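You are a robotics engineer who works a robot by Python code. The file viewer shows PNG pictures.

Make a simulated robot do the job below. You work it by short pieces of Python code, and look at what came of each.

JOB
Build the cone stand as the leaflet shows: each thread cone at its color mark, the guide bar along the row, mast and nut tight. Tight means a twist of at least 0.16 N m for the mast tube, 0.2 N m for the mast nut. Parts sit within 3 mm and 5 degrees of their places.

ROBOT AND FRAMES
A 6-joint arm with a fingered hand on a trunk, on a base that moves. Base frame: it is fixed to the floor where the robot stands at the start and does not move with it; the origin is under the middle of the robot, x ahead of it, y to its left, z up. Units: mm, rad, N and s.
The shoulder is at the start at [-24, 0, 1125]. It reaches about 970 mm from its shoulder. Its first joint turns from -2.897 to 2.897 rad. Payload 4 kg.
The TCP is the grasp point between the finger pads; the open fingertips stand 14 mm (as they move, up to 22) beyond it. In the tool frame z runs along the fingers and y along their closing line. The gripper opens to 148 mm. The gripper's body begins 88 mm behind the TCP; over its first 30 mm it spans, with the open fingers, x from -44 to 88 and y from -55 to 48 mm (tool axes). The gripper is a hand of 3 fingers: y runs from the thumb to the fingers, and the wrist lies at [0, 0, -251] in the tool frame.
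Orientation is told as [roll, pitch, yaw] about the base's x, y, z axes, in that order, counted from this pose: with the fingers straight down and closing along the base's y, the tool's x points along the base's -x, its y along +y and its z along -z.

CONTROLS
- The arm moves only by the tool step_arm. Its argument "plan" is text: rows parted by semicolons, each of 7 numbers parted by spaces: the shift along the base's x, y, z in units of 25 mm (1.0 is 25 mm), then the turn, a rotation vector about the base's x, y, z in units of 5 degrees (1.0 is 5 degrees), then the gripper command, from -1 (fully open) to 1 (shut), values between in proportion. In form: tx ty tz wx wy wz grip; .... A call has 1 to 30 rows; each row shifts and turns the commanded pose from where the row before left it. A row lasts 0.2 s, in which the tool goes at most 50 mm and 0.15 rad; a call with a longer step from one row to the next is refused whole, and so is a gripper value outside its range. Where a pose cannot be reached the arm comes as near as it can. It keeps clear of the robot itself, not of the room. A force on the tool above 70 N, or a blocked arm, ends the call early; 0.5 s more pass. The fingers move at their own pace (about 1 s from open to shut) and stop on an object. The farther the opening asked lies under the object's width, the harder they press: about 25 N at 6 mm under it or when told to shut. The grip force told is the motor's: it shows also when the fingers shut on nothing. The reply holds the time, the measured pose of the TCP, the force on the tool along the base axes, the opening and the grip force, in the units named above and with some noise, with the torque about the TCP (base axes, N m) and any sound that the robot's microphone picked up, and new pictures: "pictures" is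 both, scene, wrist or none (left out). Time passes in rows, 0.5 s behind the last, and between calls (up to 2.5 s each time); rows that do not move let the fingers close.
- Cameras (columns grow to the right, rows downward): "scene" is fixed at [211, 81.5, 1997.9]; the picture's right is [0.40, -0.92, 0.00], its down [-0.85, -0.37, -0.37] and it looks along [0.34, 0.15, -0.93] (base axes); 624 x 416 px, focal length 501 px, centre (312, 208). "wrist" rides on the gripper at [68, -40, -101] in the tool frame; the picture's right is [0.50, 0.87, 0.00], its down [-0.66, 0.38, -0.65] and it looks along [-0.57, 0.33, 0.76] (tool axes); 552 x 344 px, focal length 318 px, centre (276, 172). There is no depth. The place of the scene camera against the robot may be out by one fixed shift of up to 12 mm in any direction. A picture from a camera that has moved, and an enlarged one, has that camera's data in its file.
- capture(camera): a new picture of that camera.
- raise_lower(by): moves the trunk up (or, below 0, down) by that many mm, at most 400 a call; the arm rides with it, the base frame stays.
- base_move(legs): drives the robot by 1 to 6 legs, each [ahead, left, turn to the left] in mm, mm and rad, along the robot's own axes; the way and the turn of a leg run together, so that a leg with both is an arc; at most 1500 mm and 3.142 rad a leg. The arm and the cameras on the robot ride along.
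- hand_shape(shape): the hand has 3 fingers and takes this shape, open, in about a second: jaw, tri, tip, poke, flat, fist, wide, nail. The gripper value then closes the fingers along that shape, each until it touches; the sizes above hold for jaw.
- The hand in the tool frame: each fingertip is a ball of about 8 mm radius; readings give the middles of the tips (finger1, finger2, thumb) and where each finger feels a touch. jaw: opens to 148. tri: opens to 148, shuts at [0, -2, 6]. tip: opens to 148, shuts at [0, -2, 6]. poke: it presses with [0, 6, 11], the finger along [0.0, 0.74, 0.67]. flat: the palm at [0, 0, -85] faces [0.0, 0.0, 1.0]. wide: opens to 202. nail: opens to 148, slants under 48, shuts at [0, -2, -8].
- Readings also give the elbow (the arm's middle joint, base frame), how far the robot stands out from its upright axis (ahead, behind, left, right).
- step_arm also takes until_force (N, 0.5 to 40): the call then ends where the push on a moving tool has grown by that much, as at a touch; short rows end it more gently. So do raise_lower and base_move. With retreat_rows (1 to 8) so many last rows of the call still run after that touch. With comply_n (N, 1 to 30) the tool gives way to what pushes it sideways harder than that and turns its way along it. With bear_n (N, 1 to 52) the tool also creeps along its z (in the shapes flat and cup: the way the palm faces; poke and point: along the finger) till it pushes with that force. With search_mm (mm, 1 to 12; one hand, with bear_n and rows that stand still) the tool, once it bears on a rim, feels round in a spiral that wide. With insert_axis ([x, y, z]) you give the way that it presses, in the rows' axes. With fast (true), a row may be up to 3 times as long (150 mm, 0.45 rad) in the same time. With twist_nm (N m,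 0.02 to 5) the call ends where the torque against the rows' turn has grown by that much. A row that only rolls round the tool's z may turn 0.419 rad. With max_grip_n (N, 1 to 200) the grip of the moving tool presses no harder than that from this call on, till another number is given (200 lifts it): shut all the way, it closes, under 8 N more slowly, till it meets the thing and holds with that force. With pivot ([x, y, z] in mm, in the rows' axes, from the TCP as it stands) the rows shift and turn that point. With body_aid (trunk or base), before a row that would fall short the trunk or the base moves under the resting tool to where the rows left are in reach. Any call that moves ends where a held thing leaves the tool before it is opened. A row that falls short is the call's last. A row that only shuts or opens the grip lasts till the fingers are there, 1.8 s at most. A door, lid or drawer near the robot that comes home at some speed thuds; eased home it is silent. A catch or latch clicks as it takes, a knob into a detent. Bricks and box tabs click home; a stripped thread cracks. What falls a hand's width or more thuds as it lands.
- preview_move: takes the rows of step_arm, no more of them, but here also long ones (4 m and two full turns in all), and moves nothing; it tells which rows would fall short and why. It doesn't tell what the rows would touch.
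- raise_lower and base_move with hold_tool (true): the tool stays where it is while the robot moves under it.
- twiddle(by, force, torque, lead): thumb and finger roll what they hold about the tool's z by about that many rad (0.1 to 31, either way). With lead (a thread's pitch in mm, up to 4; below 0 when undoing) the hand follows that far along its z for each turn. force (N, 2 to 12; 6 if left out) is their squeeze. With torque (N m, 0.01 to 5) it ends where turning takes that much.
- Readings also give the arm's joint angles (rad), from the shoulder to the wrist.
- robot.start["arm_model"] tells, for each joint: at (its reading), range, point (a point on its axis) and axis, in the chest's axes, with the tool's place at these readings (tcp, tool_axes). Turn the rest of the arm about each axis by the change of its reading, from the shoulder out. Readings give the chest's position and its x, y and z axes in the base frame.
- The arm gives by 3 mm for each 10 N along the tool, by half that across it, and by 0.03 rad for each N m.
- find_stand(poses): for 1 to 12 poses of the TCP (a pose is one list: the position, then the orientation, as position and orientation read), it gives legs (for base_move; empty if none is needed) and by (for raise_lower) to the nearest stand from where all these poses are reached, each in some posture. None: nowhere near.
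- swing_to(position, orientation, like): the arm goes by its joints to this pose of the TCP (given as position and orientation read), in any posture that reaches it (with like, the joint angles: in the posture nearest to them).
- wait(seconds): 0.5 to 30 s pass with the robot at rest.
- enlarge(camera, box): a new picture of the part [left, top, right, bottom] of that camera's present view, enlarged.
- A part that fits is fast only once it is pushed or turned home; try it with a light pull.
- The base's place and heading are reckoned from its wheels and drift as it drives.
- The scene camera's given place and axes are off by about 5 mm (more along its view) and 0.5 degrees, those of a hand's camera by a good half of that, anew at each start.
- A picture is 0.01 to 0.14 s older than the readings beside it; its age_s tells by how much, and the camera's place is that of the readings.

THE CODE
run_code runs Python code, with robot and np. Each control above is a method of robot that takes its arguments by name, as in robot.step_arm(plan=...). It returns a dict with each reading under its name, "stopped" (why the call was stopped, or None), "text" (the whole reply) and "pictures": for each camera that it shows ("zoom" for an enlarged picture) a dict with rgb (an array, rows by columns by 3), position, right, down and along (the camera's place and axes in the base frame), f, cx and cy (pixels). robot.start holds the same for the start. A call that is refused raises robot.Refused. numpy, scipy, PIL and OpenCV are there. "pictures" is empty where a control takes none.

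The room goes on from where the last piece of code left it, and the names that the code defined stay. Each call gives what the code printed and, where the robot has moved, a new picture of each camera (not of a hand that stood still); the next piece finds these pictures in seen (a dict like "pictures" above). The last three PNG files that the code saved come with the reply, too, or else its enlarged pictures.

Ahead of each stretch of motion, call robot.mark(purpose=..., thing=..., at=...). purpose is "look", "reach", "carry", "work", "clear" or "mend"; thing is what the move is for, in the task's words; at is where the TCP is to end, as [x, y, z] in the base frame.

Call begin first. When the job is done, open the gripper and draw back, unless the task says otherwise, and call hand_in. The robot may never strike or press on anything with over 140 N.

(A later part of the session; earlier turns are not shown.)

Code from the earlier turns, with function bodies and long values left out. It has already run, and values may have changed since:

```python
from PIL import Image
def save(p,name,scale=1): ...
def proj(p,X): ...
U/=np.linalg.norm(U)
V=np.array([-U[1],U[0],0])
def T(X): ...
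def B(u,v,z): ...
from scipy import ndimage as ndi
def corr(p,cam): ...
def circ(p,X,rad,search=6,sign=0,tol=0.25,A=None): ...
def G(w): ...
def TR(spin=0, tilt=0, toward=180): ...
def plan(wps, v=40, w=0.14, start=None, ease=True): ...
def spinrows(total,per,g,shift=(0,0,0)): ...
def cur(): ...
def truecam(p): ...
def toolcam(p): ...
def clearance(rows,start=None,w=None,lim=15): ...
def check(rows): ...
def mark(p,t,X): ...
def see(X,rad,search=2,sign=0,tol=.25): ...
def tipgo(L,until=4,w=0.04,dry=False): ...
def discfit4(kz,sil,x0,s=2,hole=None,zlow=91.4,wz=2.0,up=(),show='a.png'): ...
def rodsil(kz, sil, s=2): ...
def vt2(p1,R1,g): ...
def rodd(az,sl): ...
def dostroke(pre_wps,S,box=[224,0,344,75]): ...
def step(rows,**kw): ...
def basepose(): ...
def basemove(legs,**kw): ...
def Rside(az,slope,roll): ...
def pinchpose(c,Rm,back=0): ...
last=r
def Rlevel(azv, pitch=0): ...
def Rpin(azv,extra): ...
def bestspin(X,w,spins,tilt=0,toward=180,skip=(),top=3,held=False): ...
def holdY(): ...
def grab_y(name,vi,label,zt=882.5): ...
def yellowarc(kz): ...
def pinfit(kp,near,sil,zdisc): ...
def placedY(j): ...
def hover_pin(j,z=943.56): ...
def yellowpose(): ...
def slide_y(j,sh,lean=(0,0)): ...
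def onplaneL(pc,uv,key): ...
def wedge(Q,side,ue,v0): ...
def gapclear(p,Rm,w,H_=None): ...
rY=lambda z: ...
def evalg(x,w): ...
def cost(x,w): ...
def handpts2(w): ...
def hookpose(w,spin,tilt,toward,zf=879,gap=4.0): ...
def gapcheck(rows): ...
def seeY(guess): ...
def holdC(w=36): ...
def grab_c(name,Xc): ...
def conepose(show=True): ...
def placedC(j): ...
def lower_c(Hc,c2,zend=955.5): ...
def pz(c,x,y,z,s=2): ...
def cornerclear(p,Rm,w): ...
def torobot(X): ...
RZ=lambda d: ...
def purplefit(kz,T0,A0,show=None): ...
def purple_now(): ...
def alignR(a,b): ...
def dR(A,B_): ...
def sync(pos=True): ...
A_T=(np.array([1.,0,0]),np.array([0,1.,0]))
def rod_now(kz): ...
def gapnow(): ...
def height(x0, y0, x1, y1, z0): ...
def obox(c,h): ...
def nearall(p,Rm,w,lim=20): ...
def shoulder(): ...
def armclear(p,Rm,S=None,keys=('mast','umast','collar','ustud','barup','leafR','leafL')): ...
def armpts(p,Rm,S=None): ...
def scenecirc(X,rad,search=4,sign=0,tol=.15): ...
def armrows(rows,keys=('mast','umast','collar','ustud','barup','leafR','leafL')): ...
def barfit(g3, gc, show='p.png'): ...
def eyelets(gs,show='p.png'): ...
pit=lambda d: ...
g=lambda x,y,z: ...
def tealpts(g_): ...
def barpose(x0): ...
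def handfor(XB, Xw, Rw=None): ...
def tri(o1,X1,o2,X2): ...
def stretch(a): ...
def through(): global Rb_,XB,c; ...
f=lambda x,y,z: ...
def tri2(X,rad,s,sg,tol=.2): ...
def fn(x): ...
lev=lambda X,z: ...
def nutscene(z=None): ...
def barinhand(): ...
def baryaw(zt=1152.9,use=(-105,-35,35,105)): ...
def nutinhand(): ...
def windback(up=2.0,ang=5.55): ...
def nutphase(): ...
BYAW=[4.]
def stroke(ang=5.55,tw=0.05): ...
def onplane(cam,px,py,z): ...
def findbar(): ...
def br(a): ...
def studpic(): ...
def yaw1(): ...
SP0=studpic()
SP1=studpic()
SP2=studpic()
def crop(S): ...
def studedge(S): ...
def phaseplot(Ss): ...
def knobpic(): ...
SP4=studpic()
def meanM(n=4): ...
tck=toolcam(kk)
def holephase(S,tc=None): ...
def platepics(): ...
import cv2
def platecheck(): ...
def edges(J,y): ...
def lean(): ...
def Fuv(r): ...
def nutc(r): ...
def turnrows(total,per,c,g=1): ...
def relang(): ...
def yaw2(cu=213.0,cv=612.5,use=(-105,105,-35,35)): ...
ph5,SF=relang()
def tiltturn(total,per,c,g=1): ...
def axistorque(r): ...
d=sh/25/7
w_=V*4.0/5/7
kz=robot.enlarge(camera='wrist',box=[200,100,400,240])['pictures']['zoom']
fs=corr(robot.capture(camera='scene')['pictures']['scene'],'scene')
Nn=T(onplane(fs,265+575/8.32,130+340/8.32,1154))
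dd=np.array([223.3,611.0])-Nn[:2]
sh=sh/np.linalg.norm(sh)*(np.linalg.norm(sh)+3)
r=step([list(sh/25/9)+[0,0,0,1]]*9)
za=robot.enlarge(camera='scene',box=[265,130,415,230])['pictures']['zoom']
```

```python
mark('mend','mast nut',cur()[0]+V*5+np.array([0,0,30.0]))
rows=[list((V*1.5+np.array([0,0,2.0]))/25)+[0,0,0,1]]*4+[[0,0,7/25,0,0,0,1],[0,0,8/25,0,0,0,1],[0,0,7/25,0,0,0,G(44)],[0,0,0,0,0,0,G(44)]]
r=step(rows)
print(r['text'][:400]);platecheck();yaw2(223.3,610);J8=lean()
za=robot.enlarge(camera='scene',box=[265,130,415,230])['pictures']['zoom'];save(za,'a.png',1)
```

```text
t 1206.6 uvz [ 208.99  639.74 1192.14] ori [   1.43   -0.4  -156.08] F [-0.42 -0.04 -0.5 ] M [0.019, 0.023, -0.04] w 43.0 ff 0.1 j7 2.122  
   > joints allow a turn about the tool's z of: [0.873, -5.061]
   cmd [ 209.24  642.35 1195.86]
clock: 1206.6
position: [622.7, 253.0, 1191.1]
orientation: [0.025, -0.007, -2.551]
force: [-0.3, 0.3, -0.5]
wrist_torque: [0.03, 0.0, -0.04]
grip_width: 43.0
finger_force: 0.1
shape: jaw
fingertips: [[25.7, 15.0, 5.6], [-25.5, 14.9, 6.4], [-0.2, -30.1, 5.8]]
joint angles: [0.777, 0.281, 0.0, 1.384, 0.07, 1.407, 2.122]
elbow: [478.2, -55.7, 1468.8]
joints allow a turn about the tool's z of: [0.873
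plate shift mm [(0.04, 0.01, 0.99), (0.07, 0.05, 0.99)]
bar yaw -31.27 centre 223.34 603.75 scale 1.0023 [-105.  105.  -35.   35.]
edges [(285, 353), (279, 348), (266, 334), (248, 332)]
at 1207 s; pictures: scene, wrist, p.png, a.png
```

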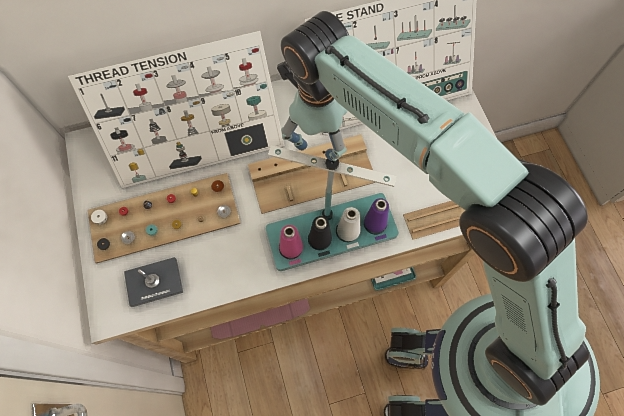

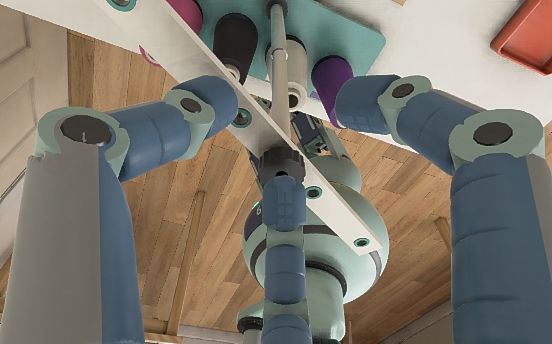

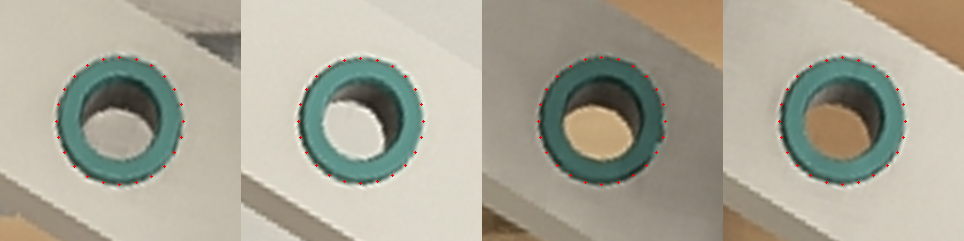

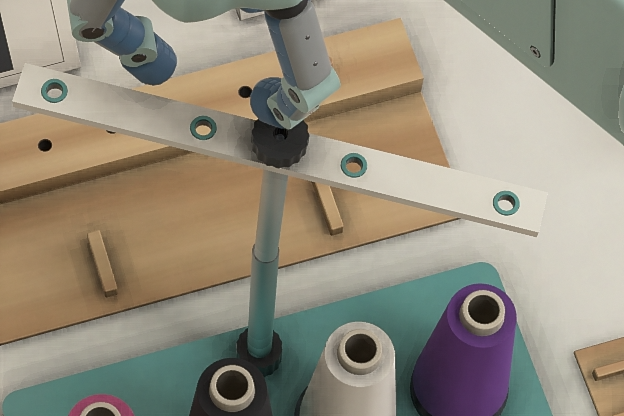

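```python
sync();X=B(222.8,603.6,1184.0);mark('mend','mast nut',B(222.8,603.6,1168.0))
rows=plan([(X,TR(-102),G(44),20)],40,0.14,ease=True);print(len(rows),clearance(rows));print(check(rows))
r=step(rows)
def barinhand2(cu,cv):
    p,Rm=cur();full=truecam(robot.capture(camera='wrist')['pictures']['wrist']);tc=corr(full,'wrist');a=np.radians(BYAW[0]);E=[]
    for s in (-105,-35,35,105):
        Xe=B(cu+s*np.cos(a),cv+s*np.sin(a),1152.9);uv_=proj(tc,Xe)
        if (Xe-tc['position'])@tc['along']<20 or not(25<uv_[0]<527 and 18<uv_[1]<326): continue
        Xq,rad,e,dbg=see(Xe,6.05,5,1,.12);g_=dbg.astype(float);teal=((g_[...,1]-g_[...,0]>16)&(g_[...,1]>=g_[...,2]-2)).mean()
        if abs(rad-6.1)<0.35 and e<0.12 and teal>0.04: E.append((s,Xq))
    if len(E)<2: print('eyelets seen',[s for s,X in E]);return None
    (s0,X0),(s1,X1)=E[0],E[-1];k=(s1-s0)/np.linalg.norm(X1-X0);o=tc['position'];X0=o+(X0-o)*k;X1=o+(X1-o)*k;Cc=X0+(X1-X0)*(-s0)/(s1-s0);dv=Rm.T@(X1-X0)
    print('eyelets',[s for s,X in E],'bar centre in tool',(Rm.T@(Cc-p)).round(2),'dir in tool',np.degrees(np.arctan2(dv[1],dv[0])).round(1));return Rm.T@(Cc-p)
Bc=barinhand2(222.8,603.0)
kz=robot.enlarge(camera='wrist',box=[225,65,345,140])['pictures']['zoom'];save(kz,'a.png',1);tc=toolcam(kz)
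N_,rn,en,dbg=circ(tc,np.array([0,0,19.5]),3.35,3.5,1,tol=.15,A=A_T);print('nut hole',N_.round(2),rn,en)
```

```text
8 {}
every row is in reach
t 1208.8 uvz [ 222.2   604.06 1183.87] ori [   0.      0.   -101.42] F [-0.2   0.69 -0.1 ] M [-0.01, -0.044, -0.02] w 43.0 ff 0.0 j7 1.157  
   > joints allow a turn about the tool's z of: [1.745, -4.014]
   cmd [ 222.8  603.6 1184. ]
eyelets [-35, 35, 105] bar centre in tool [-1.71  1.51 34.84] dir in tool 169.0
nut hole [-1.75  1.03 19.5 ] 3.394790292401167 0.043388868904428515
at 1209 s; pictures: scene, wrist, a.png
```

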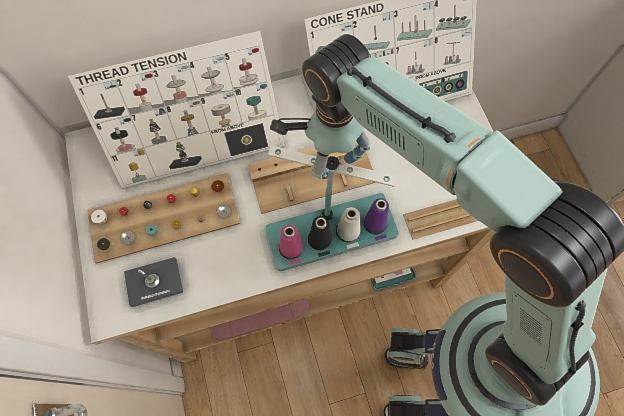

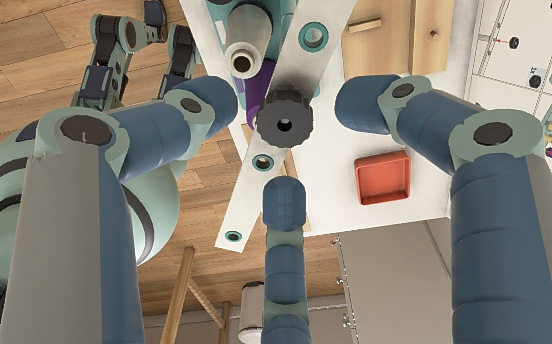

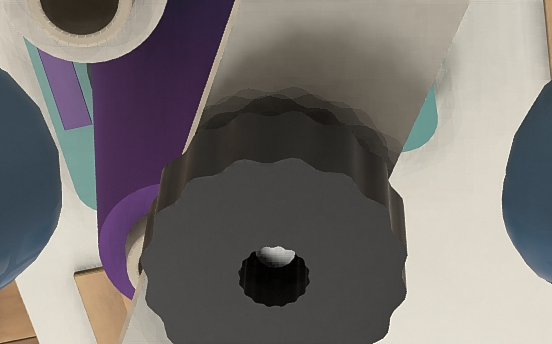

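```python
p,Rm=cur();sh=Rm@np.array([-1.8,0.6,16.2])
r=step([list(sh/25*k)+[0,0,0,g] for k,g in ((.35,G(44)),(.35,G(40)),(.2,G(36)),(.1,G(36)))])
N_=nutinhand();ph8,SI=relang();Bc=barinhand2(222.8,603.0)
```

```text
t 1209.9 uvz [ 224.82  603.7  1168.13] ori [  -0.11    0.   -101.54] F [-0.47  0.53  0.  ] M [0.008, -0.006, 0.01] w 34.2 ff 0.0 j7 1.155  
   > joints allow a turn about the tool's z of: [1.745, -4.014]
   cmd [ 224.54  602.84 1167.8 ]
nut hole in tool [1.7  0.01 1.  ] 3.314 0.046
nut phase in hand 3.9 0.029 3.3 [ 1.69 -0.09  0.5 ]
eyelets [-35, 105] bar centre in tool [ 0.22  1.57 18.87] dir in tool 169.0
at 1210 s; pictures: scene, wrist, a.png
```

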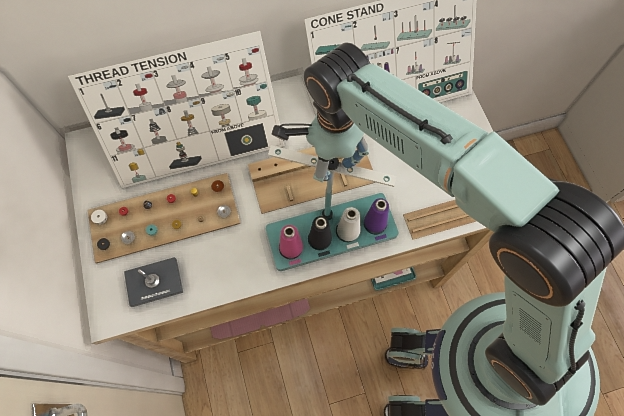

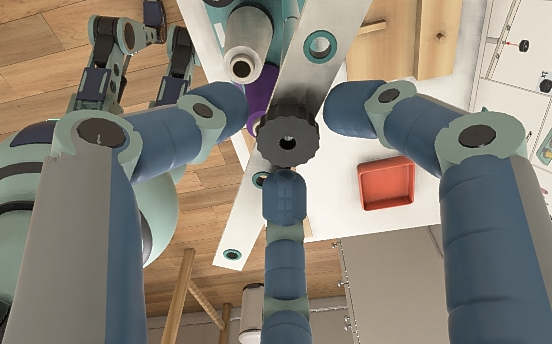

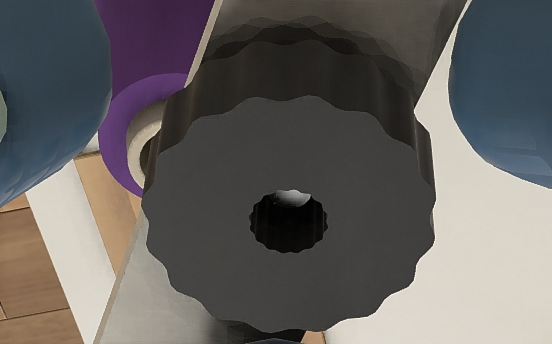

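```python
mark('mend','guide bar',cur()[0]+V*7.5)
r=step([[0,0,-0.4/25,0,0,0,1],[0,0,0,0,0,0,1]],max_grip_n=20)
d=(V*7.6-U*0.3)/25/4
r=step([[d[0],d[1],0,0,0,0,1]]*2+[[d[0],d[1],0,0,0,3/5,1]]*2+spinrows(np.radians(28),0.1,1))
print(r['fingertips'],r['touch']);BYAW[0]+=34;yaw2(223.3,611);N_=nutinhand();Bc=barinhand2(222.8,610.2);ph9,SJ=relang();J9=lean()
Image.fromarray(J9).save('b.png')
```

```text
t 1211.2 uvz [ 224.3   603.61 1166.32] ori [   0.      0.11 -101.54] F [ 0.12  0.29 -0.1 ] M [0.094, 0.065, 0.0] w 19.4 ff 13.7 j7 1.157  
   > touch: [[14.3, 8.3, 10.7], [-9.6, 7.1, 4.6], [1.7, -11.5, 5.4]]
   > joints allow a turn about the tool's z of: [1.745, -4.014]
   cmd [ 224.54  602.84 1167.4 ]
t 1213.5 uvz [ 224.61  610.97 1166.47] ori [ -0.06   0.06 -67.28] F [ 0.04 -0.42  0.3 ] M [0.0, 0.0, 0.0] w 19.5 ff 14.0 j7 0.55  
   > touch: [[15.1, 6.6, 9.1], [-9.0, 6.0, 5.2], [2.0, -12.3, 6.7]]
   > joints allow a turn about the tool's z of: [2.443, -3.491]
   cmd [ 224.24  610.44 1167.4 ]
[[16.4, 11.1, 5.2], [-12.1, 8.2, 4.8], [0.0, -16.6, 6.1]] [[15.1, 6.6, 9.1], [-9.0, 6.0, 5.2], [2.0, -12.3, 6.7]]
bar yaw 6.93 centre 221.38 611.06 scale 1.0006 [-105.  -35.]
nut hole in tool [3.15 0.93 1.  ] 3.381 0.046
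eyelets [-35, 105] bar centre in tool [ 3.58 -0.25 11.8 ] dir in tool 165.2
nut phase in hand -3.4 0.093 3.36 [3.43 0.69 0.5 ]
edges [(264, 399), (263, 332), (259, 328), (248, 332)]
at 1213 s; pictures: scene, wrist, p.png, a.png, b.png
```

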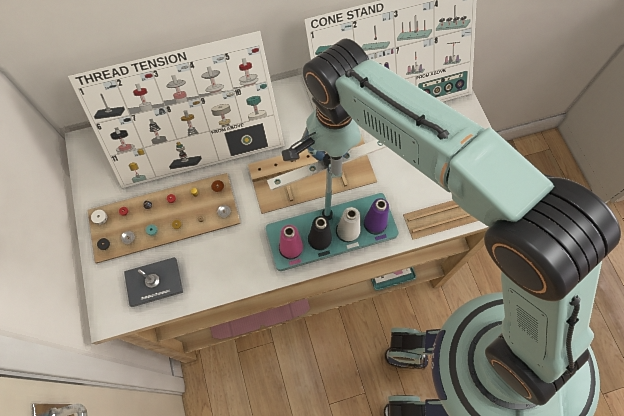

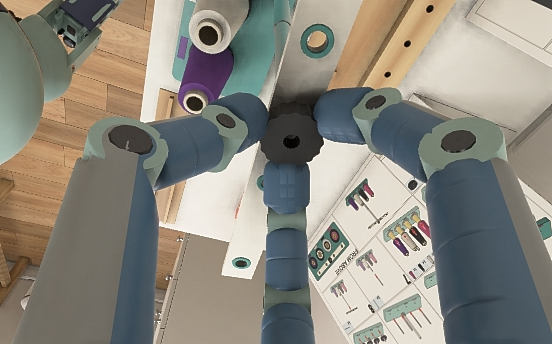

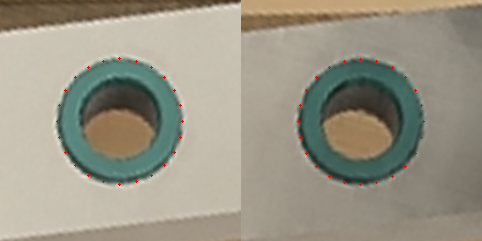

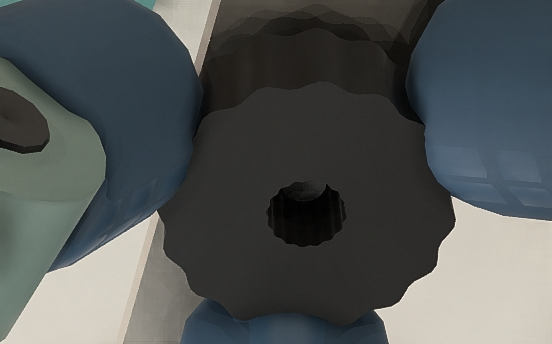

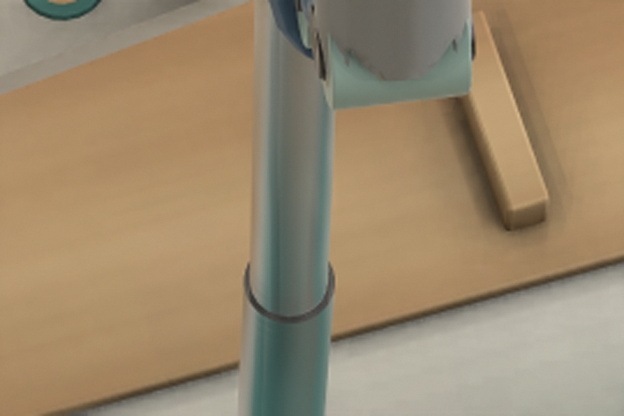

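```python
p,Rm=cur();sh=Rm@np.array([1.6,0.2,0]);mark('mend','mast nut',p+sh+np.array([0,0,2.5]))
r=step([[0,0,1.2/25,0,0,0,G(36)],[sh[0]/25,sh[1]/25,1.2/25,0,0,0,G(36)]])
print(r['fingertips']);N_=nutinhand();Bc=barinhand2(222.0,610.2);yaw2(223.3,611)
```

```text
t 1214.3 uvz [ 223.11  610.21 1169.22] ori [  0.06   0.06 -67.39] F [ 0.51 -0.17 -0.2 ] M [0.014, 0.001, -0.01] w 34.7 ff 0.0 j7 0.555  
   > joints allow a turn about the tool's z of: [2.443, -3.491]
   cmd [ 222.68  610.86 1169.8 ]
[[22.5, 14.6, 6.3], [-20.3, 12.9, 5.1], [-0.5, -24.5, 5.6]]
nut hole in tool [3.97 0.48 1.  ] 3.295 0.037
eyelets [-35, 105] bar centre in tool [ 3.18 -0.03 13.05] dir in tool 165.2
bar yaw 7.43 centre 219.71 611.08 scale 1.0012 [-105.  -35.]
at 1214 s; pictures: scene, wrist, a.png, p.png
```

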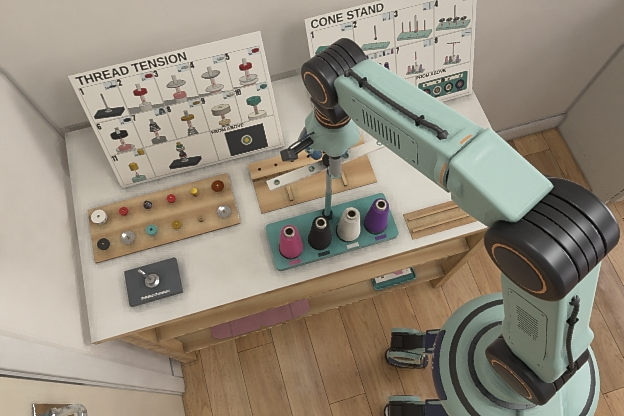

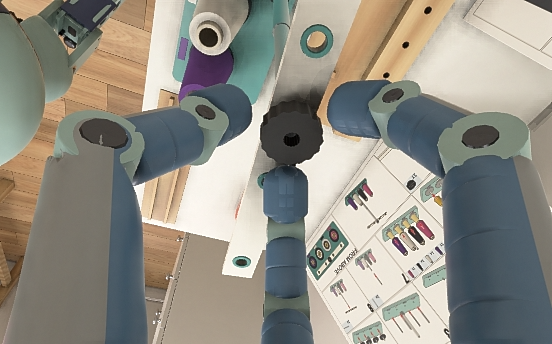

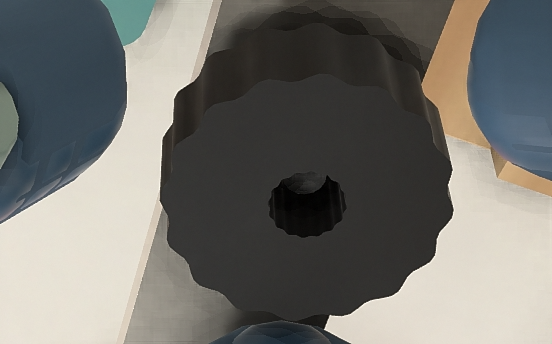

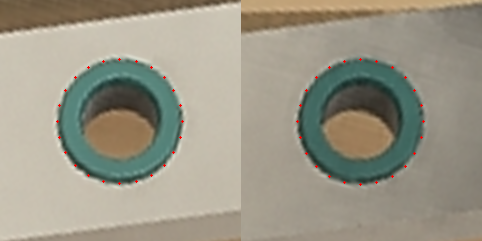

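```python
p,Rm=cur();sh=Rm@np.array([1.6,0.3,0]);mark('work','mast nut',p+sh)
r=step([[sh[0]/25,sh[1]/25,0,0,0,0,1],[0,0,0,0,0,0,1],[0,0,0,0,0,0,1]],max_grip_n=21)
print(r['fingertips'],r['touch']);N_=nutinhand();Bc=barinhand2(220.0,610.2);yaw2(221,611);ph9,SJ=relang()
```

```text
t 1215.4 uvz [ 221.05  611.4  1168.86] ori [ -0.06   0.06 -67.39] F [-0.11  0.49  0.4 ] M [0.005, -0.056, -0.04] w 21.0 ff 14.4 j7 0.559  
   > mean force: [-0.11, -0.35, 0.24]
   > touch: [[12.5, 6.1, 6.4], [-9.7, 6.3, 6.2], [0.4, -13.0, 5.1]]
   > joints allow a turn about the tool's z of: [2.443, -3.491]
   cmd [ 221.14  611.38 1169.8 ]
[[15.5, 10.0, 6.0], [-14.6, 7.9, 4.5], [-0.3, -18.0, 5.1]] [[12.5, 6.1, 6.4], [-9.7, 6.3, 6.2], [0.4, -13.0, 5.1]]
nut hole in tool [ 2.88 -0.4   1.  ] 3.328 0.045
eyelets [-35, 105] bar centre in tool [ 2.45 -1.19 12.27] dir in tool 165.0
bar yaw 7.61 centre 219.27 611.0 scale 1.0013 [-105.  -35.]
nut phase in hand -2.8 0.073 3.29 [ 3.2  -0.64  0.5 ]
at 1215 s; pictures: scene, wrist, a.png, p.png
```

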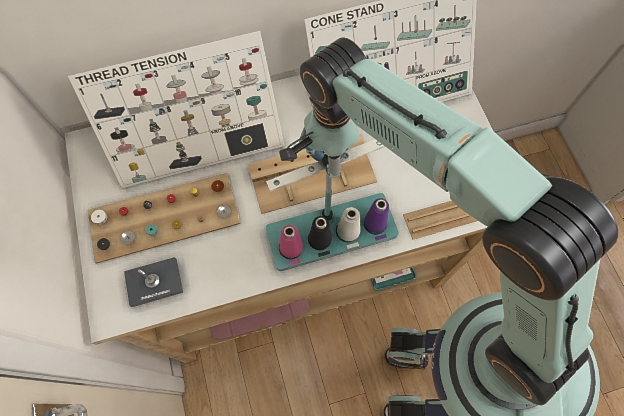

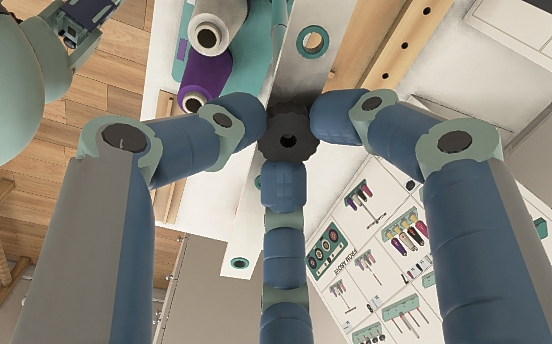

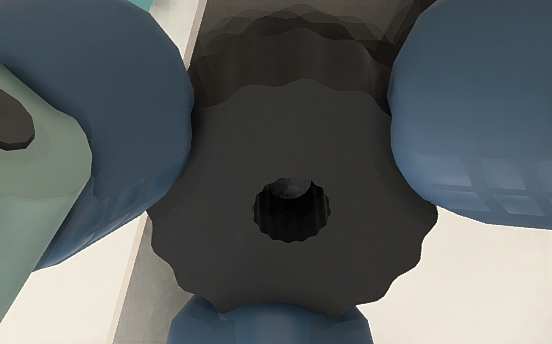

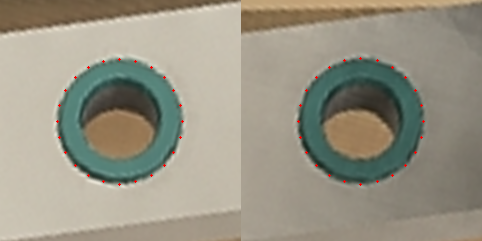

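```python
sh=-U*15.0-V*2.2;mark('work','mast nut',cur()[0]+sh)
d=sh/25/8;w_=-V*3.6/5/8
rows=[[0,0,0,0,0,4/5,1]]*2+[[d[0],d[1],0,w_[0],w_[1],0,1]]*8+[[0,0,0,0,0,0,1]]*3
r=step(rows,bear_n=11,max_grip_n=22)
print('F uv',Fuv(r),r['fingertips'],r['touch'],r['finger_force']);BYAW[0]+=8;yaw2(210,609.5,use=(-105,));platecheck();lean();ph10,SK=relang();N_=nutinhand()
```

```text
t 1218.2 uvz [ 210.8   609.2  1166.88] ori [  0.11  -3.5  -59.54] F [ 9.89  2.16 10.7 ] M [0.008, -0.085, -0.14] w 22.2 ff 21.9 j7 0.496  
   > mean force: [7.48, -6.37, 11.64]
   > touch: [[11.2, 7.1, 5.6], [-12.6, 7.1, 4.9], [-0.6, -11.4, 4.9]]
   > joints allow a turn about the tool's z of: [2.443, -3.491]
   cmd [ 206.34  609.19 1166.61]
F uv [ 9.69  1.65 11.64] [[14.3, 9.6, 5.0], [-15.8, 8.0, 4.7], [0.5, -17.1, 4.7]] [[11.2, 7.1, 5.6], [-12.6, 7.1, 4.9], [-0.6, -11.4, 4.9]] 21.9
one eyelet [[-105.    109.43  583.37]] yaw 14.56
plate shift mm [(0.03, 0.03, 0.99), (0.07, 0.05, 0.99)]
edges [(228, 399), (233, 345), (244, 316), (245, 329)]
nut phase in hand -1.1 0.087 3.36 [-0.21  0.39  0.5 ]
nut hole in tool [-0.57  0.66  1.  ] 3.398 0.046
at 1218 s; pictures: scene, wrist, p.png, a.png
```

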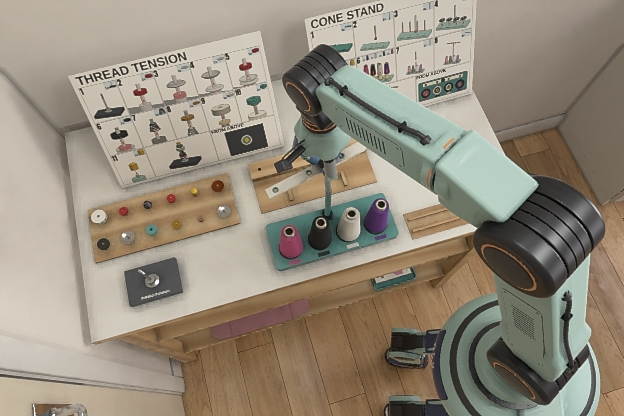

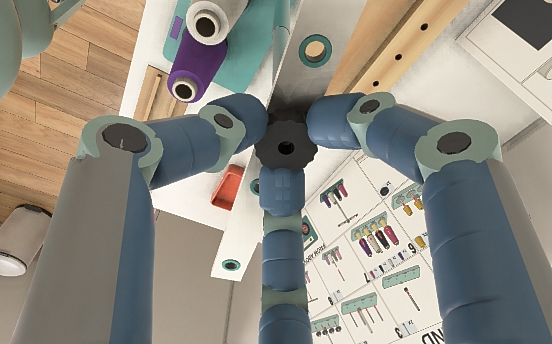

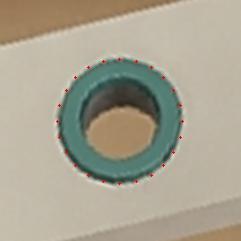

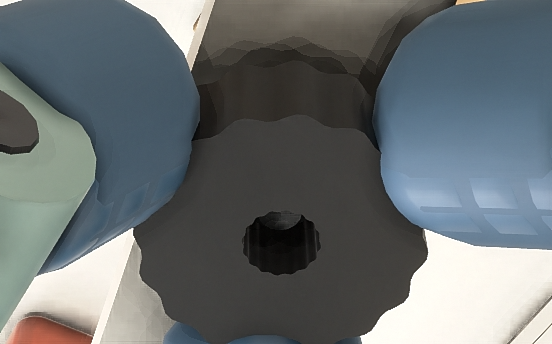

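```python
def lagof(r):
    c=nutc(r)[:2];P=np.array(r['fingertips'])[:,:2]-c;a=np.degrees(np.arctan2(P[:,1],P[:,0]));return ((np.array([30,150,-90])-a+180)%360-180).round(0),c.round(1)
print('start',axistorque(r)[:2],lagof(r))
tot=0;hist=[]
for ang,tw in [(0.32,0.42),(0.14,0.2),(0.1,0.16),(0.08,0.14),(0.08,0.14),(0.08,0.14),(0.07,0.14)]:
    r=step(tiltturn(-ang,0.045,np.array([0,0.3,0.])),bear_n=11,twist_nm=tw);tot+=ang
    Tq=axistorque(r)[0];lg,c=lagof(r);hist.append(Tq);print('>>> turned',round(tot,2),'T',round(Tq,3),'lag',lg,'c',c,Fuv(r))
    if r['stopped'] or Tq>=0.315 or lg.mean()>13 or np.linalg.norm(c)>4.5: break
back=min(0.22,max(Tq,0.05)/1.5)
r=step(tiltturn(back,0.06,np.array([0,0.3,0.])),bear_n=11)
print('after unwind',axistorque(r)[:2],lagof(r),Fuv(r));yaw2(210,610,use=(-105,));ph11,SL=relang();platecheck()
```

```text
start (np.float64(-0.12390396221231692), np.float64(-0.14004851185507308)) (array([ 2., -7., -4.]), array([-0.7,  1.7]))
t 1220.3 uvz [ 210.63  609.52 1165.57] ori [  1.43  -3.67 -77.88] F [ 8.68  0.56 11.3 ] M [0.065, -0.094, 0.02] w 22.0 ff 22.0 j7 0.82  
   > touch: [[11.3, 5.1, 5.4], [-10.3, 9.4, 5.8], [0.8, -12.3, 5.4]]
   > joints allow a turn about the tool's z of: [2.094, -3.84]
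   cmd [ 206.33  609.21 1165.28]
>>> turned 0.32 T 0.018 lag [10. 12. -5.] c [-0.8  0.6] [ 8.68  0.56 11.3 ]
t 1221.6 uvz [ 209.96  608.93 1165.53] ori [  1.72  -3.21 -85.55] F [ 7.31  0.79 11.1 ] M [0.037, -0.096, 0.19] w 22.3 ff 22.2 j7 0.949  
   > touch: [[11.9, 5.3, 5.2], [-10.3, 7.9, 6.2], [0.3, -11.9, 5.0]]
   > joints allow a turn about the tool's z of: [1.92, -3.84]
   cmd [ 206.29  609.22 1165.3 ]
>>> turned 0.46 T 0.193 lag [ 9.  7. -2.] c [0.1 0.7] [ 7.31  0.79 11.1 ]
t 1222.6 uvz [ 209.12  608.86 1166.39] ori [  2.23  -3.21 -90.94] F [ 5.96 -1.6  11.  ] M [0.042, -0.152, 0.21] w 22.3 ff 21.9 j7 1.052  
   > touch: [[10.8, 6.5, 6.2], [-11.5, 8.2, 5.8], [0.4, -11.8, 5.2]]
   > joints allow a turn about the tool's z of: [1.92, -4.014]
   cmd [ 206.2   609.23 1166.19]
>>> turned 0.56 T 0.212 lag [ 6.  2. -5.] c [-0.8  1. ] [ 5.96 -1.6  11.  ]
t 1223.6 uvz [ 209.83  609.35 1166.7 ] ori [  2.35  -3.04 -95.58] F [ 5.5  -1.21 11.5 ] M [0.041, -0.216, 0.26] w 22.4 ff 21.4 j7 1.131  
   > touch: [[10.0, 6.9, 4.8], [-12.3, 8.1, 7.8], [-0.1, -12.8, 5.3]]
   > joints allow a turn about the tool's z of: [1.745, -4.014]
   cmd [ 206.17  609.24 1166.48]
>>> turned 0.64 T 0.256 lag [ 2.  4. -7.] c [-1.5  0.4] [ 5.5  -1.21 11.5 ]
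t 1224.3 uvz [ 209.24  609.09 1166.76] ori [   2.81   -2.69 -100.28] F [ 5.81  0.09 11.  ] M [-0.002, -0.22, 0.28] w 22.5 ff 21.4 j7 1.211  
   > touch: [[10.4, 6.4, 4.7], [-12.2, 7.6, 6.8], [-0.6, -10.6, 5.6]]
   > joints allow a turn about the tool's z of: [1.745, -4.189]
   cmd [ 206.14  609.26 1166.56]
>>> turned 0.72 T 0.285 lag [ 3. -1. -6.] c [-1.2  1.8] [ 5.81  0.09 11.  ]
t 1225.2 uvz [ 209.58  609.48 1166.14] ori [   2.92   -2.52 -104.92] F [ 6.82 -0.1  11.2 ] M [-0.017, -0.207, 0.24] w 22.6 ff 21.9 j7 1.293  
   > touch: [[9.9, 6.5, 5.2], [-12.9, 8.1, 6.5], [0.3, -11.1, 4.1]]
   > joints allow a turn about the tool's z of: [1.571, -4.189]
   cmd [ 206.17  609.28 1165.91]
>>> turned 0.8 T 0.24 lag [ 4.  1. -8.] c [-1.9  1.5] [ 6.82 -0.1  11.2 ]
t 1226.1 uvz [ 209.56  609.68 1166.44] ori [   3.04   -2.35 -108.64] F [ 7.49  0.38 10.7 ] M [-0.007, -0.164, 0.25] w 23.2 ff 22.3 j7 1.361  
   > touch: [[10.2, 7.6, 4.7], [-13.6, 8.0, 6.5], [0.1, -10.9, 4.4]]
   > joints allow a turn about the tool's z of: [1.571, -4.363]
   cmd [ 206.13  609.29 1166.2 ]
>>> turned 0.87 T 0.25 lag [ 5. -1. -8.] c [-1.8  2.1] [ 7.49  0.38 10.7 ]
t 1227.2 uvz [ 208.93  609.42 1165.82] ori [  2.52  -2.58 -99.59] F [ 6.56  1.29 11.7 ] M [0.029, -0.246, 0.13] w 23.2 ff 22.3 j7 1.199  
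   > touch: [[8.8, 8.6, 4.8], [-14.2, 6.7, 6.5], [-1.1, -11.3, 3.1]]
   > joints allow a turn about the tool's z of: [1.745, -4.189]
   cmd [ 206.2   609.26 1165.65]
after unwind (np.float64(0.12483159332193054), np.float64(0.12962863708478084)) (array([ -7.,  -6., -10.]), array([-2.2,  1.7])) [ 6.56  1.29 11.7 ]
none
nut phase in hand -3.8 0.066 3.38 [-2.03  1.78  0.5 ]
plate shift mm [(-0.02, 0.04, 1.0), (0.03, 0.06, 1.0)]
at 1227 s; pictures: scene, wrist, 5490_zoom.png, 5491_zoom.png, 5492_zoom.png
```

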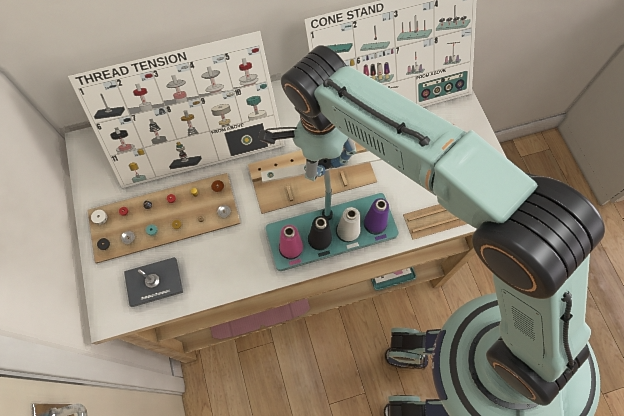

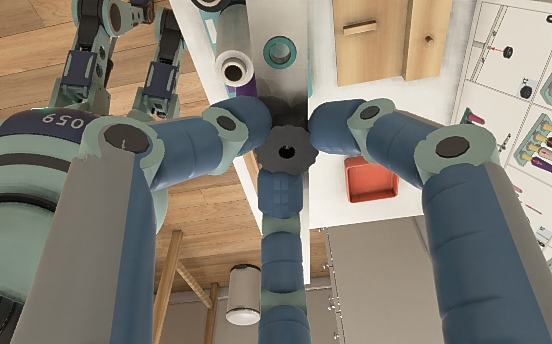

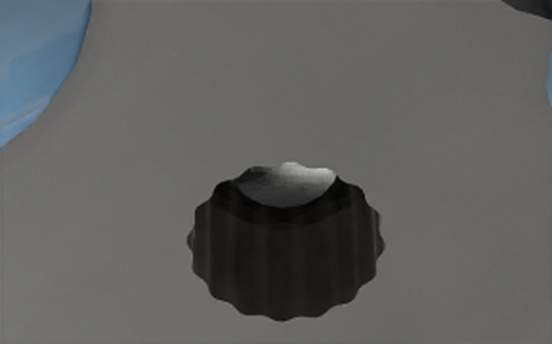

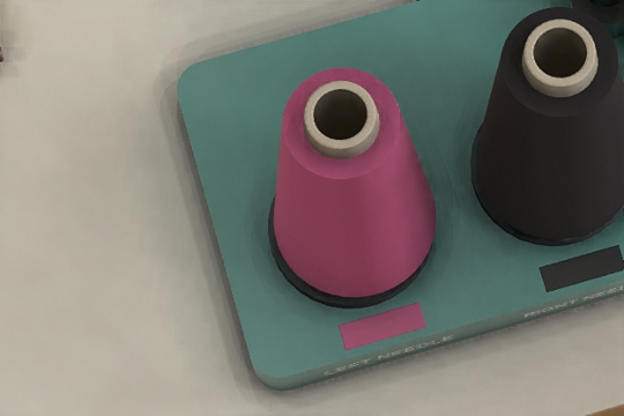

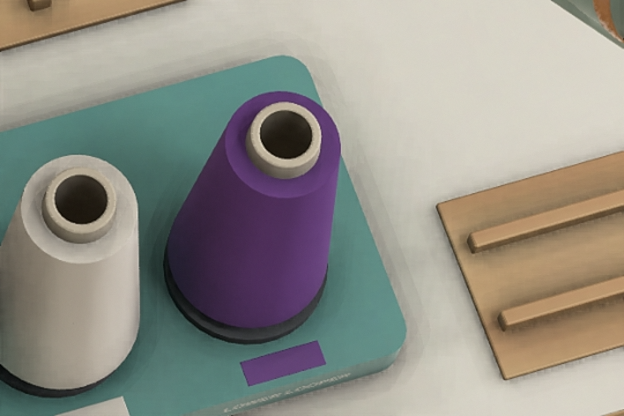

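```python
sh=U*15.5+V*1.8;mark('work','mast nut',cur()[0]+sh+np.array([0,0,5.0]))
d=sh/25/7;w_=V*3.6/5/7
rows=[[d[0],d[1],0,w_[0],w_[1],(2/5 if i<2 else 0),1] for i in range(7)]
r=step(rows,bear_n=3)
print(Fuv(r),r['fingertips'],r.get('touch'),r['stopped']);BYAW[0]=0;yaw2(223.3,611);N_=nutinhand();Bc=barinhand2(222.8,610.2);ph12,SM=relang()
```

```text
t 1229.1 uvz [ 221.01  610.67 1166.31] ori [  0.11   0.23 -95.75] F [0.01 0.64 5.1 ] M [0.052, -0.031, -0.02] w 22.9 ff 22.1 j7 1.054  
   > touch: [[10.4, 7.1, 4.9], [-11.9, 7.0, 4.9], [-1.2, -11.5, 3.9]]
   > joints allow a turn about the tool's z of: [1.92, -4.014]
   cmd [ 221.71  611.06 1166.31]
[0.01 0.64 5.1 ] [[13.7, 10.0, 5.1], [-17.0, 8.7, 4.7], [0.8, -15.7, 3.4]] [[10.4, 7.1, 4.9], [-11.9, 7.0, 4.9], [-1.2, -11.5, 3.9]] None
bar yaw -2.54 centre 222.73 609.69 scale 1.0001 [-105.  105.  -35.]
nut hole in tool [-1.48  1.55  1.  ] 3.389 0.054
eyelets seen [-35]
nut phase in hand -4.6 0.062 3.37 [-1.34  1.39  0.5 ]
at 1229 s; pictures: scene, wrist, p.png, a.png
```

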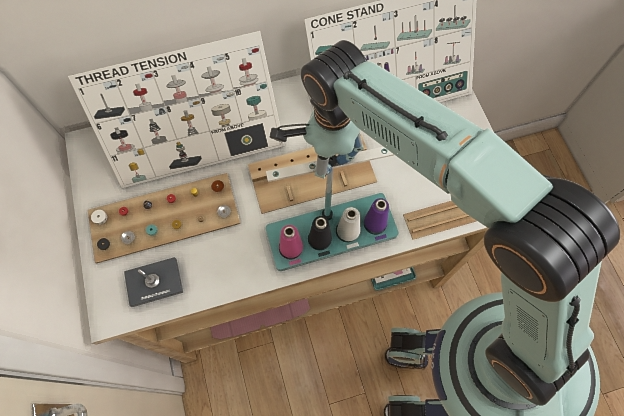

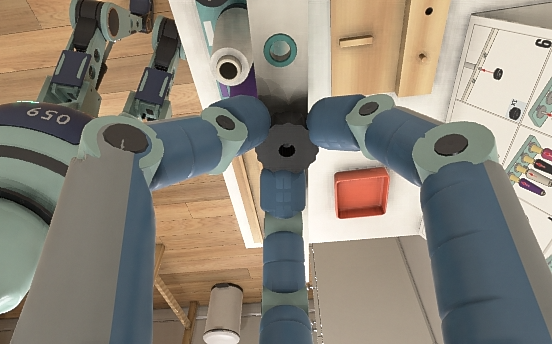

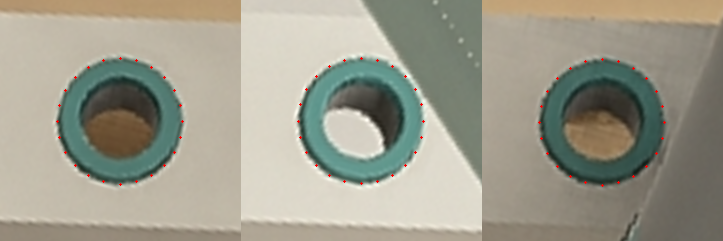

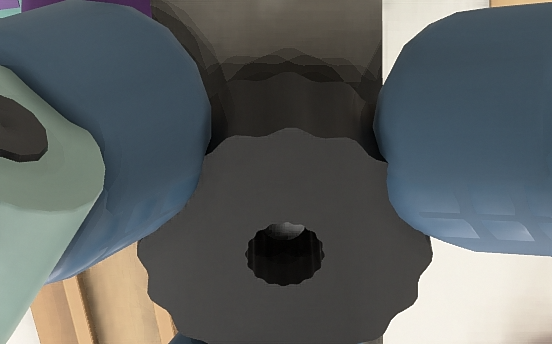

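```python
kk=robot.enlarge(camera='wrist',box=[262,131,310,161])['pictures']['zoom'];tcr=toolcam(kk)
def studphase(S,tc,depth=4.0,dbg=None):
    ph,am,r0,C=holephase(S,tc);o=tc['position'];k=3.385/r0;Cn=o+(C-o)*k;Cs=Cn+np.array([0,0,depth]);g=ndi.gaussian_filter(np.log(S.mean(2)+3),0.8)
    a0=np.arctan2(40,-68);a=a0+np.radians(np.arange(-42,42.1,0.75));rs=np.arange(1.2,3.2,0.01)
    def prof(Cs):
        P=Cs[None,None]+np.stack([rs[None]*np.cos(a)[:,None],rs[None]*np.sin(a)[:,None],np.zeros((len(a),len(rs)))],-1)-o
        x=tc['cx']+tc['f']*(P@tc['right'])/(P@tc['along']);y=tc['cy']+tc['f']*(P@tc['down'])/(P@tc['along'])
        pr=ndi.map_coordinates(g,[y,x],order=3,mode='nearest');return pr,rs[(-ndi.gaussian_filter1d(pr,3,axis=1,order=1))[:,45:].argmax(1)+45]
    pr,re_=prof(Cs);A_=np.c_[np.ones(len(a)),np.cos(a),np.sin(a)];ok=np.ones(len(a),bool)
    for i in range(3):
        q=np.linalg.lstsq(A_[ok],re_[ok],rcond=None)[0];res=re_-A_@q;ok=abs(res)<0.08
    out={}
    for n in (12,16,18,20,24):
        A2=np.c_[A_,np.cos(n*a),np.sin(n*a)];q=np.linalg.lstsq(A2[ok],re_[ok],rcond=None)[0];out[n]=(round(float(np.hypot(q[3],q[4])),3),round(float(np.degrees(np.arctan2(q[4],q[3]))/n),1))
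    return round(ph,1),round(float(re_[ok].mean()),2),int(ok.sum()),out
for nm,S,tc,b in [('SP0',SP0,tck,118.7),('SP1',SP1,tck,122.2),('SP2',SP2,tck,120.9),('SP4',SP4,tck,119.2),('SF',SF,tcr,113.7),('SI',SI,tcr,70.2),('SJ',SJ,tcr,75.0),('SK',SK,tcr,74.1),('SM',SM,tcr,93.2)]:
    ph,rm,n,out=studphase(S,tc);print(nm,'psi',round((ph+b)%22.5,1),rm,n,{k:(v[0],round((v[1]+b)%(360/k),1)) for k,v in out.items()})
Image.fromarray(np.clip(np.hstack([SJ,SM])*2.5,0,255).astype(np.uint8)).save('b.png')
```

```text
SP0 psi 12.8 2.54 17 {12: (0.008, 14.0), 16: (0.026, 19.1), 18: (0.057, 6.6), 20: (0.085, 15.3), 24: (0.018, 1.5)}
SP1 psi 13.7 2.62 24 {12: (0.016, 6.4), 16: (0.035, 10.6), 18: (0.021, 2.3), 20: (0.021, 15.4), 24: (0.023, 4.3)}
SP2 psi 13.3 2.58 19 {12: (0.018, 7.1), 16: (0.027, 12.4), 18: (0.054, 2.7), 20: (0.051, 9.7), 24: (0.028, 0.4)}
SP4 psi 13.7 2.06 14 {12: (0.094, 4.3), 16: (0.07, 19.8), 18: (0.031, 8.2), 20: (0.088, 17.9), 24: (0.077, 10.6)}
SF psi 18.0 2.36 17 {12: (0.026, 1.0), 16: (0.058, 20.3), 18: (0.051, 8.5), 20: (0.057, 17.4), 24: (0.075, 14.6)}
SI psi 6.6 2.31 14 {12: (0.041, 0.7), 16: (0.033, 11.7), 18: (0.037, 18.8), 20: (0.142, 5.1), 24: (0.033, 12.7)}
SJ psi 4.7 1.66 107 {12: (0.005, 20.4), 16: (0.003, 16.2), 18: (0.002, 19.0), 20: (0.001, 15.1), 24: (0.001, 10.0)}
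SK psi 5.5 1.65 87 {12: (0.005, 6.7), 16: (0.006, 13.7), 18: (0.007, 17.4), 20: (0.007, 1.4), 24: (0.007, 7.8)}
code398:15: RuntimeWarning: Mean of empty slice.
  return round(ph,1),round(float(re_[ok].mean()),2),int(ok.sum()),out
numpy/_core/_methods.py:144: RuntimeWarning: invalid value encountered in scalar divide
  ret = ret.dtype.type(ret / rcount)
SM psi 21.1 nan 0 {12: (0.0, 3.2), 16: (0.0, 3.2), 18: (0.0, 13.2), 20: (0.0, 3.2), 24: (0.0, 3.2)}
at 1229 s; pictures: b.png
```

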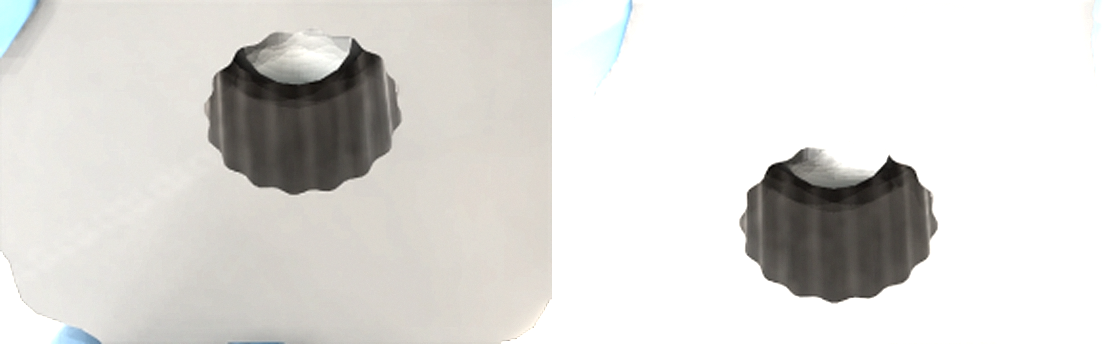

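```python
def asSP(S):
    S2=cv2.resize(S.astype(np.float32),None,fx=4/3,fy=4/3,interpolation=cv2.INTER_CUBIC);gs=ndi.gaussian_filter(S2.mean(2),2);m=gs<0.62*np.median(gs);lab,k=ndi.label(m);i=1+np.argmax([(lab==j+1).sum() for j in range(k)]);ys,xs=np.where(lab==i)
    M=np.float32([[1,0,275-0.5*(xs.min()+xs.max())],[0,1,245-ys.max()]]);out=cv2.warpAffine(S2,M,(552,344),borderMode=cv2.BORDER_REPLICATE);out[290:]=np.median(gs);return np.maximum(out,0)
Ls=[('SF',SF,113.7),('SI',SI,70.2),('SJ',SJ,75.0),('SK',SK,74.1),('SM',SM,93.2)]
phaseplot([asSP(S) for n,S,b in Ls])
ims=[]
for n,S,b in Ls:
    c=crop(asSP(S));c=np.clip((np.log(c+3)-np.log(c.min()+3))/2.0,0,1)*255
    ims.append(np.array(Image.fromarray(c.astype(np.uint8)).resize((190*3,330),Image.BICUBIC))[100:])
Image.fromarray(np.vstack(ims)).save('c.png')
```

```text
0 [265.2  27.7] 243 {12: (np.float64(0.21), np.float64(6.1)), 14: (np.float64(0.15), np.float64(0.4)), 16: (np.float64(0.28), np.float64(-3.8)), 18: (np.float64(0.33), np.float64(-4.4)), 20: (np.float64(0.18), np.float64(-5.1)), 24: (np.float64(0.2), np.float64(6.9)), 28: (np.float64(0.15), np.float64(-5.4))}
1 [280.5  30.1] 242 {12: (np.float64(0.14), np.float64(-14.6)), 14: (np.float64(0.16), np.float64(-7.0)), 16: (np.float64(0.4), np.float64(-3.4)), 18: (np.float64(0.54), np.float64(-2.5)), 20: (np.float64(0.39), np.float64(-2.3)), 24: (np.float64(0.08), np.float64(-6.4)), 28: (np.float64(0.15), np.float64(-1.4))}
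2 [264.2  33.5] 241 {12: (np.float64(0.29), np.float64(-9.2)), 14: (np.float64(0.14), np.float64(-6.3)), 16: (np.float64(0.17), np.float64(2.6)), 18: (np.float64(0.33), np.float64(3.2)), 20: (np.float64(0.27), np.float64(3.3)), 24: (np.float64(0.12), np.float64(6.8)), 28: (np.float64(0.09), np.float64(4.1))}
3 [275.7  30. ] 243 {12: (np.float64(0.17), np.float64(-11.0)), 14: (np.float64(0.18), np.float64(-2.9)), 16: (np.float64(0.46), np.float64(-0.7)), 18: (np.float64(0.54), np.float64(-0.4)), 20: (np.float64(0.31), np.float64(-0.3)), 24: (np.float64(0.19), np.float64(7.4)), 28: (np.float64(0.14), np.float64(5.9))}
4 [269.7  27.1] 243 {12: (np.float64(0.07), np.float64(2.0)), 14: (np.float64(0.16), np.float64(-0.7)), 16: (np.float64(0.33), np.float64(-1.2)), 18: (np.float64(0.4), np.float64(-0.9)), 20: (np.float64(0.28), np.float64(-0.4)), 24: (np.float64(0.03), np.float64(6.9)), 28: (np.float64(0.15), np.float64(-0.5))}
at 1229 s; pictures: b.png, c.png
```

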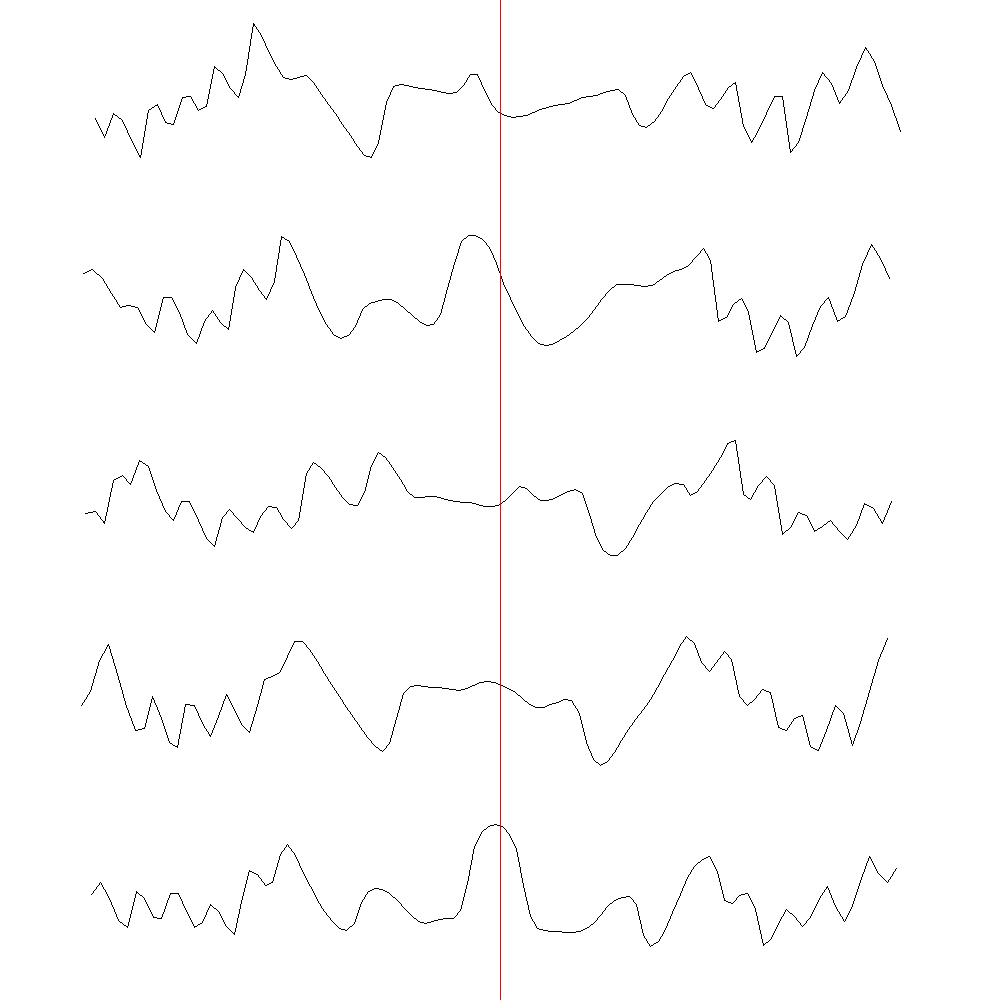

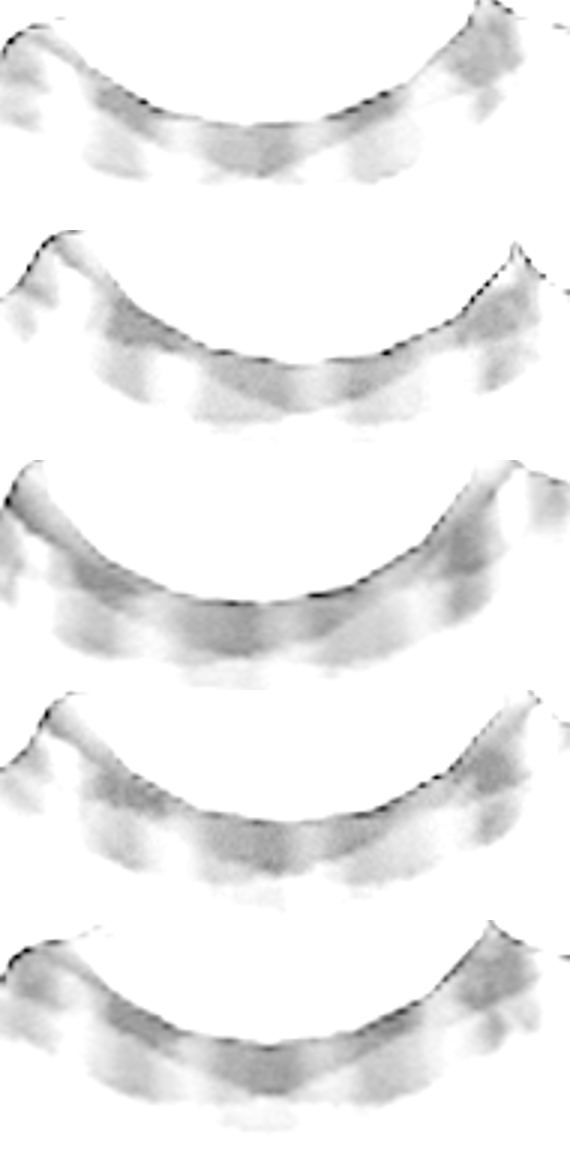

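```python
mark('work','mast nut',cur()[0]+np.array([0,0,6.5]))
r=step([[0,0,3.0/25,0,0,0,G(38)],[0,0,3.8/25,0,0,0,G(38)]])
N_=nutinhand();print(r['fingertips'],r.get('touch'))
if 'touch' not in r:
    r=step(spinrows(np.radians(34),0.25,G(38)))
    print(r['fingertips'],r.get('touch'));yaw2(223.3,611);N_=nutinhand();Bc=barinhand2(222.5,609.5)
```

```text
t 1230.0 uvz [ 221.3   610.71 1172.16] ori [  0.11   0.23 -95.64] F [-0.86  0.07  0.4 ] M [-0.008, 0.006, 0.03] w 39.3 ff 0.1 j7 1.052  
   > joints allow a turn about the tool's z of: [1.92, -4.014]
   cmd [ 221.71  611.06 1173.11]
nut hole in tool [ 1.9  -0.99  1.  ] 3.204 0.046
[[23.1, 14.5, 6.5], [-22.7, 13.2, 6.2], [1.0, -25.5, 5.5]] None
t 1231.1 uvz [ 220.7   611.41 1171.47] ori [  0.17   0.23 -61.72] F [-0.73  0.22  0.3 ] M [-0.026, -0.031, 0.05] w 37.9 ff 0.1 j7 0.457  
   > joints allow a turn about the tool's z of: [2.443, -3.316]
   cmd [ 221.71  611.06 1173.11]
[[23.1, 14.5, 6.5], [-22.7, 13.2, 6.2], [0.3, -27.2, 5.8]] None
bar yaw -1.33 centre 222.43 610.14 scale 1.0006 [-105.  105.  -35.   35.]
nut hole in tool [ 1.19 -1.87  1.  ] 3.225 0.048
eyelets [-35, 35, 105] bar centre in tool [-1.5  -0.82 17.78] dir in tool 179.3
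at 1231 s; pictures: scene, wrist, p.png, a.png
```

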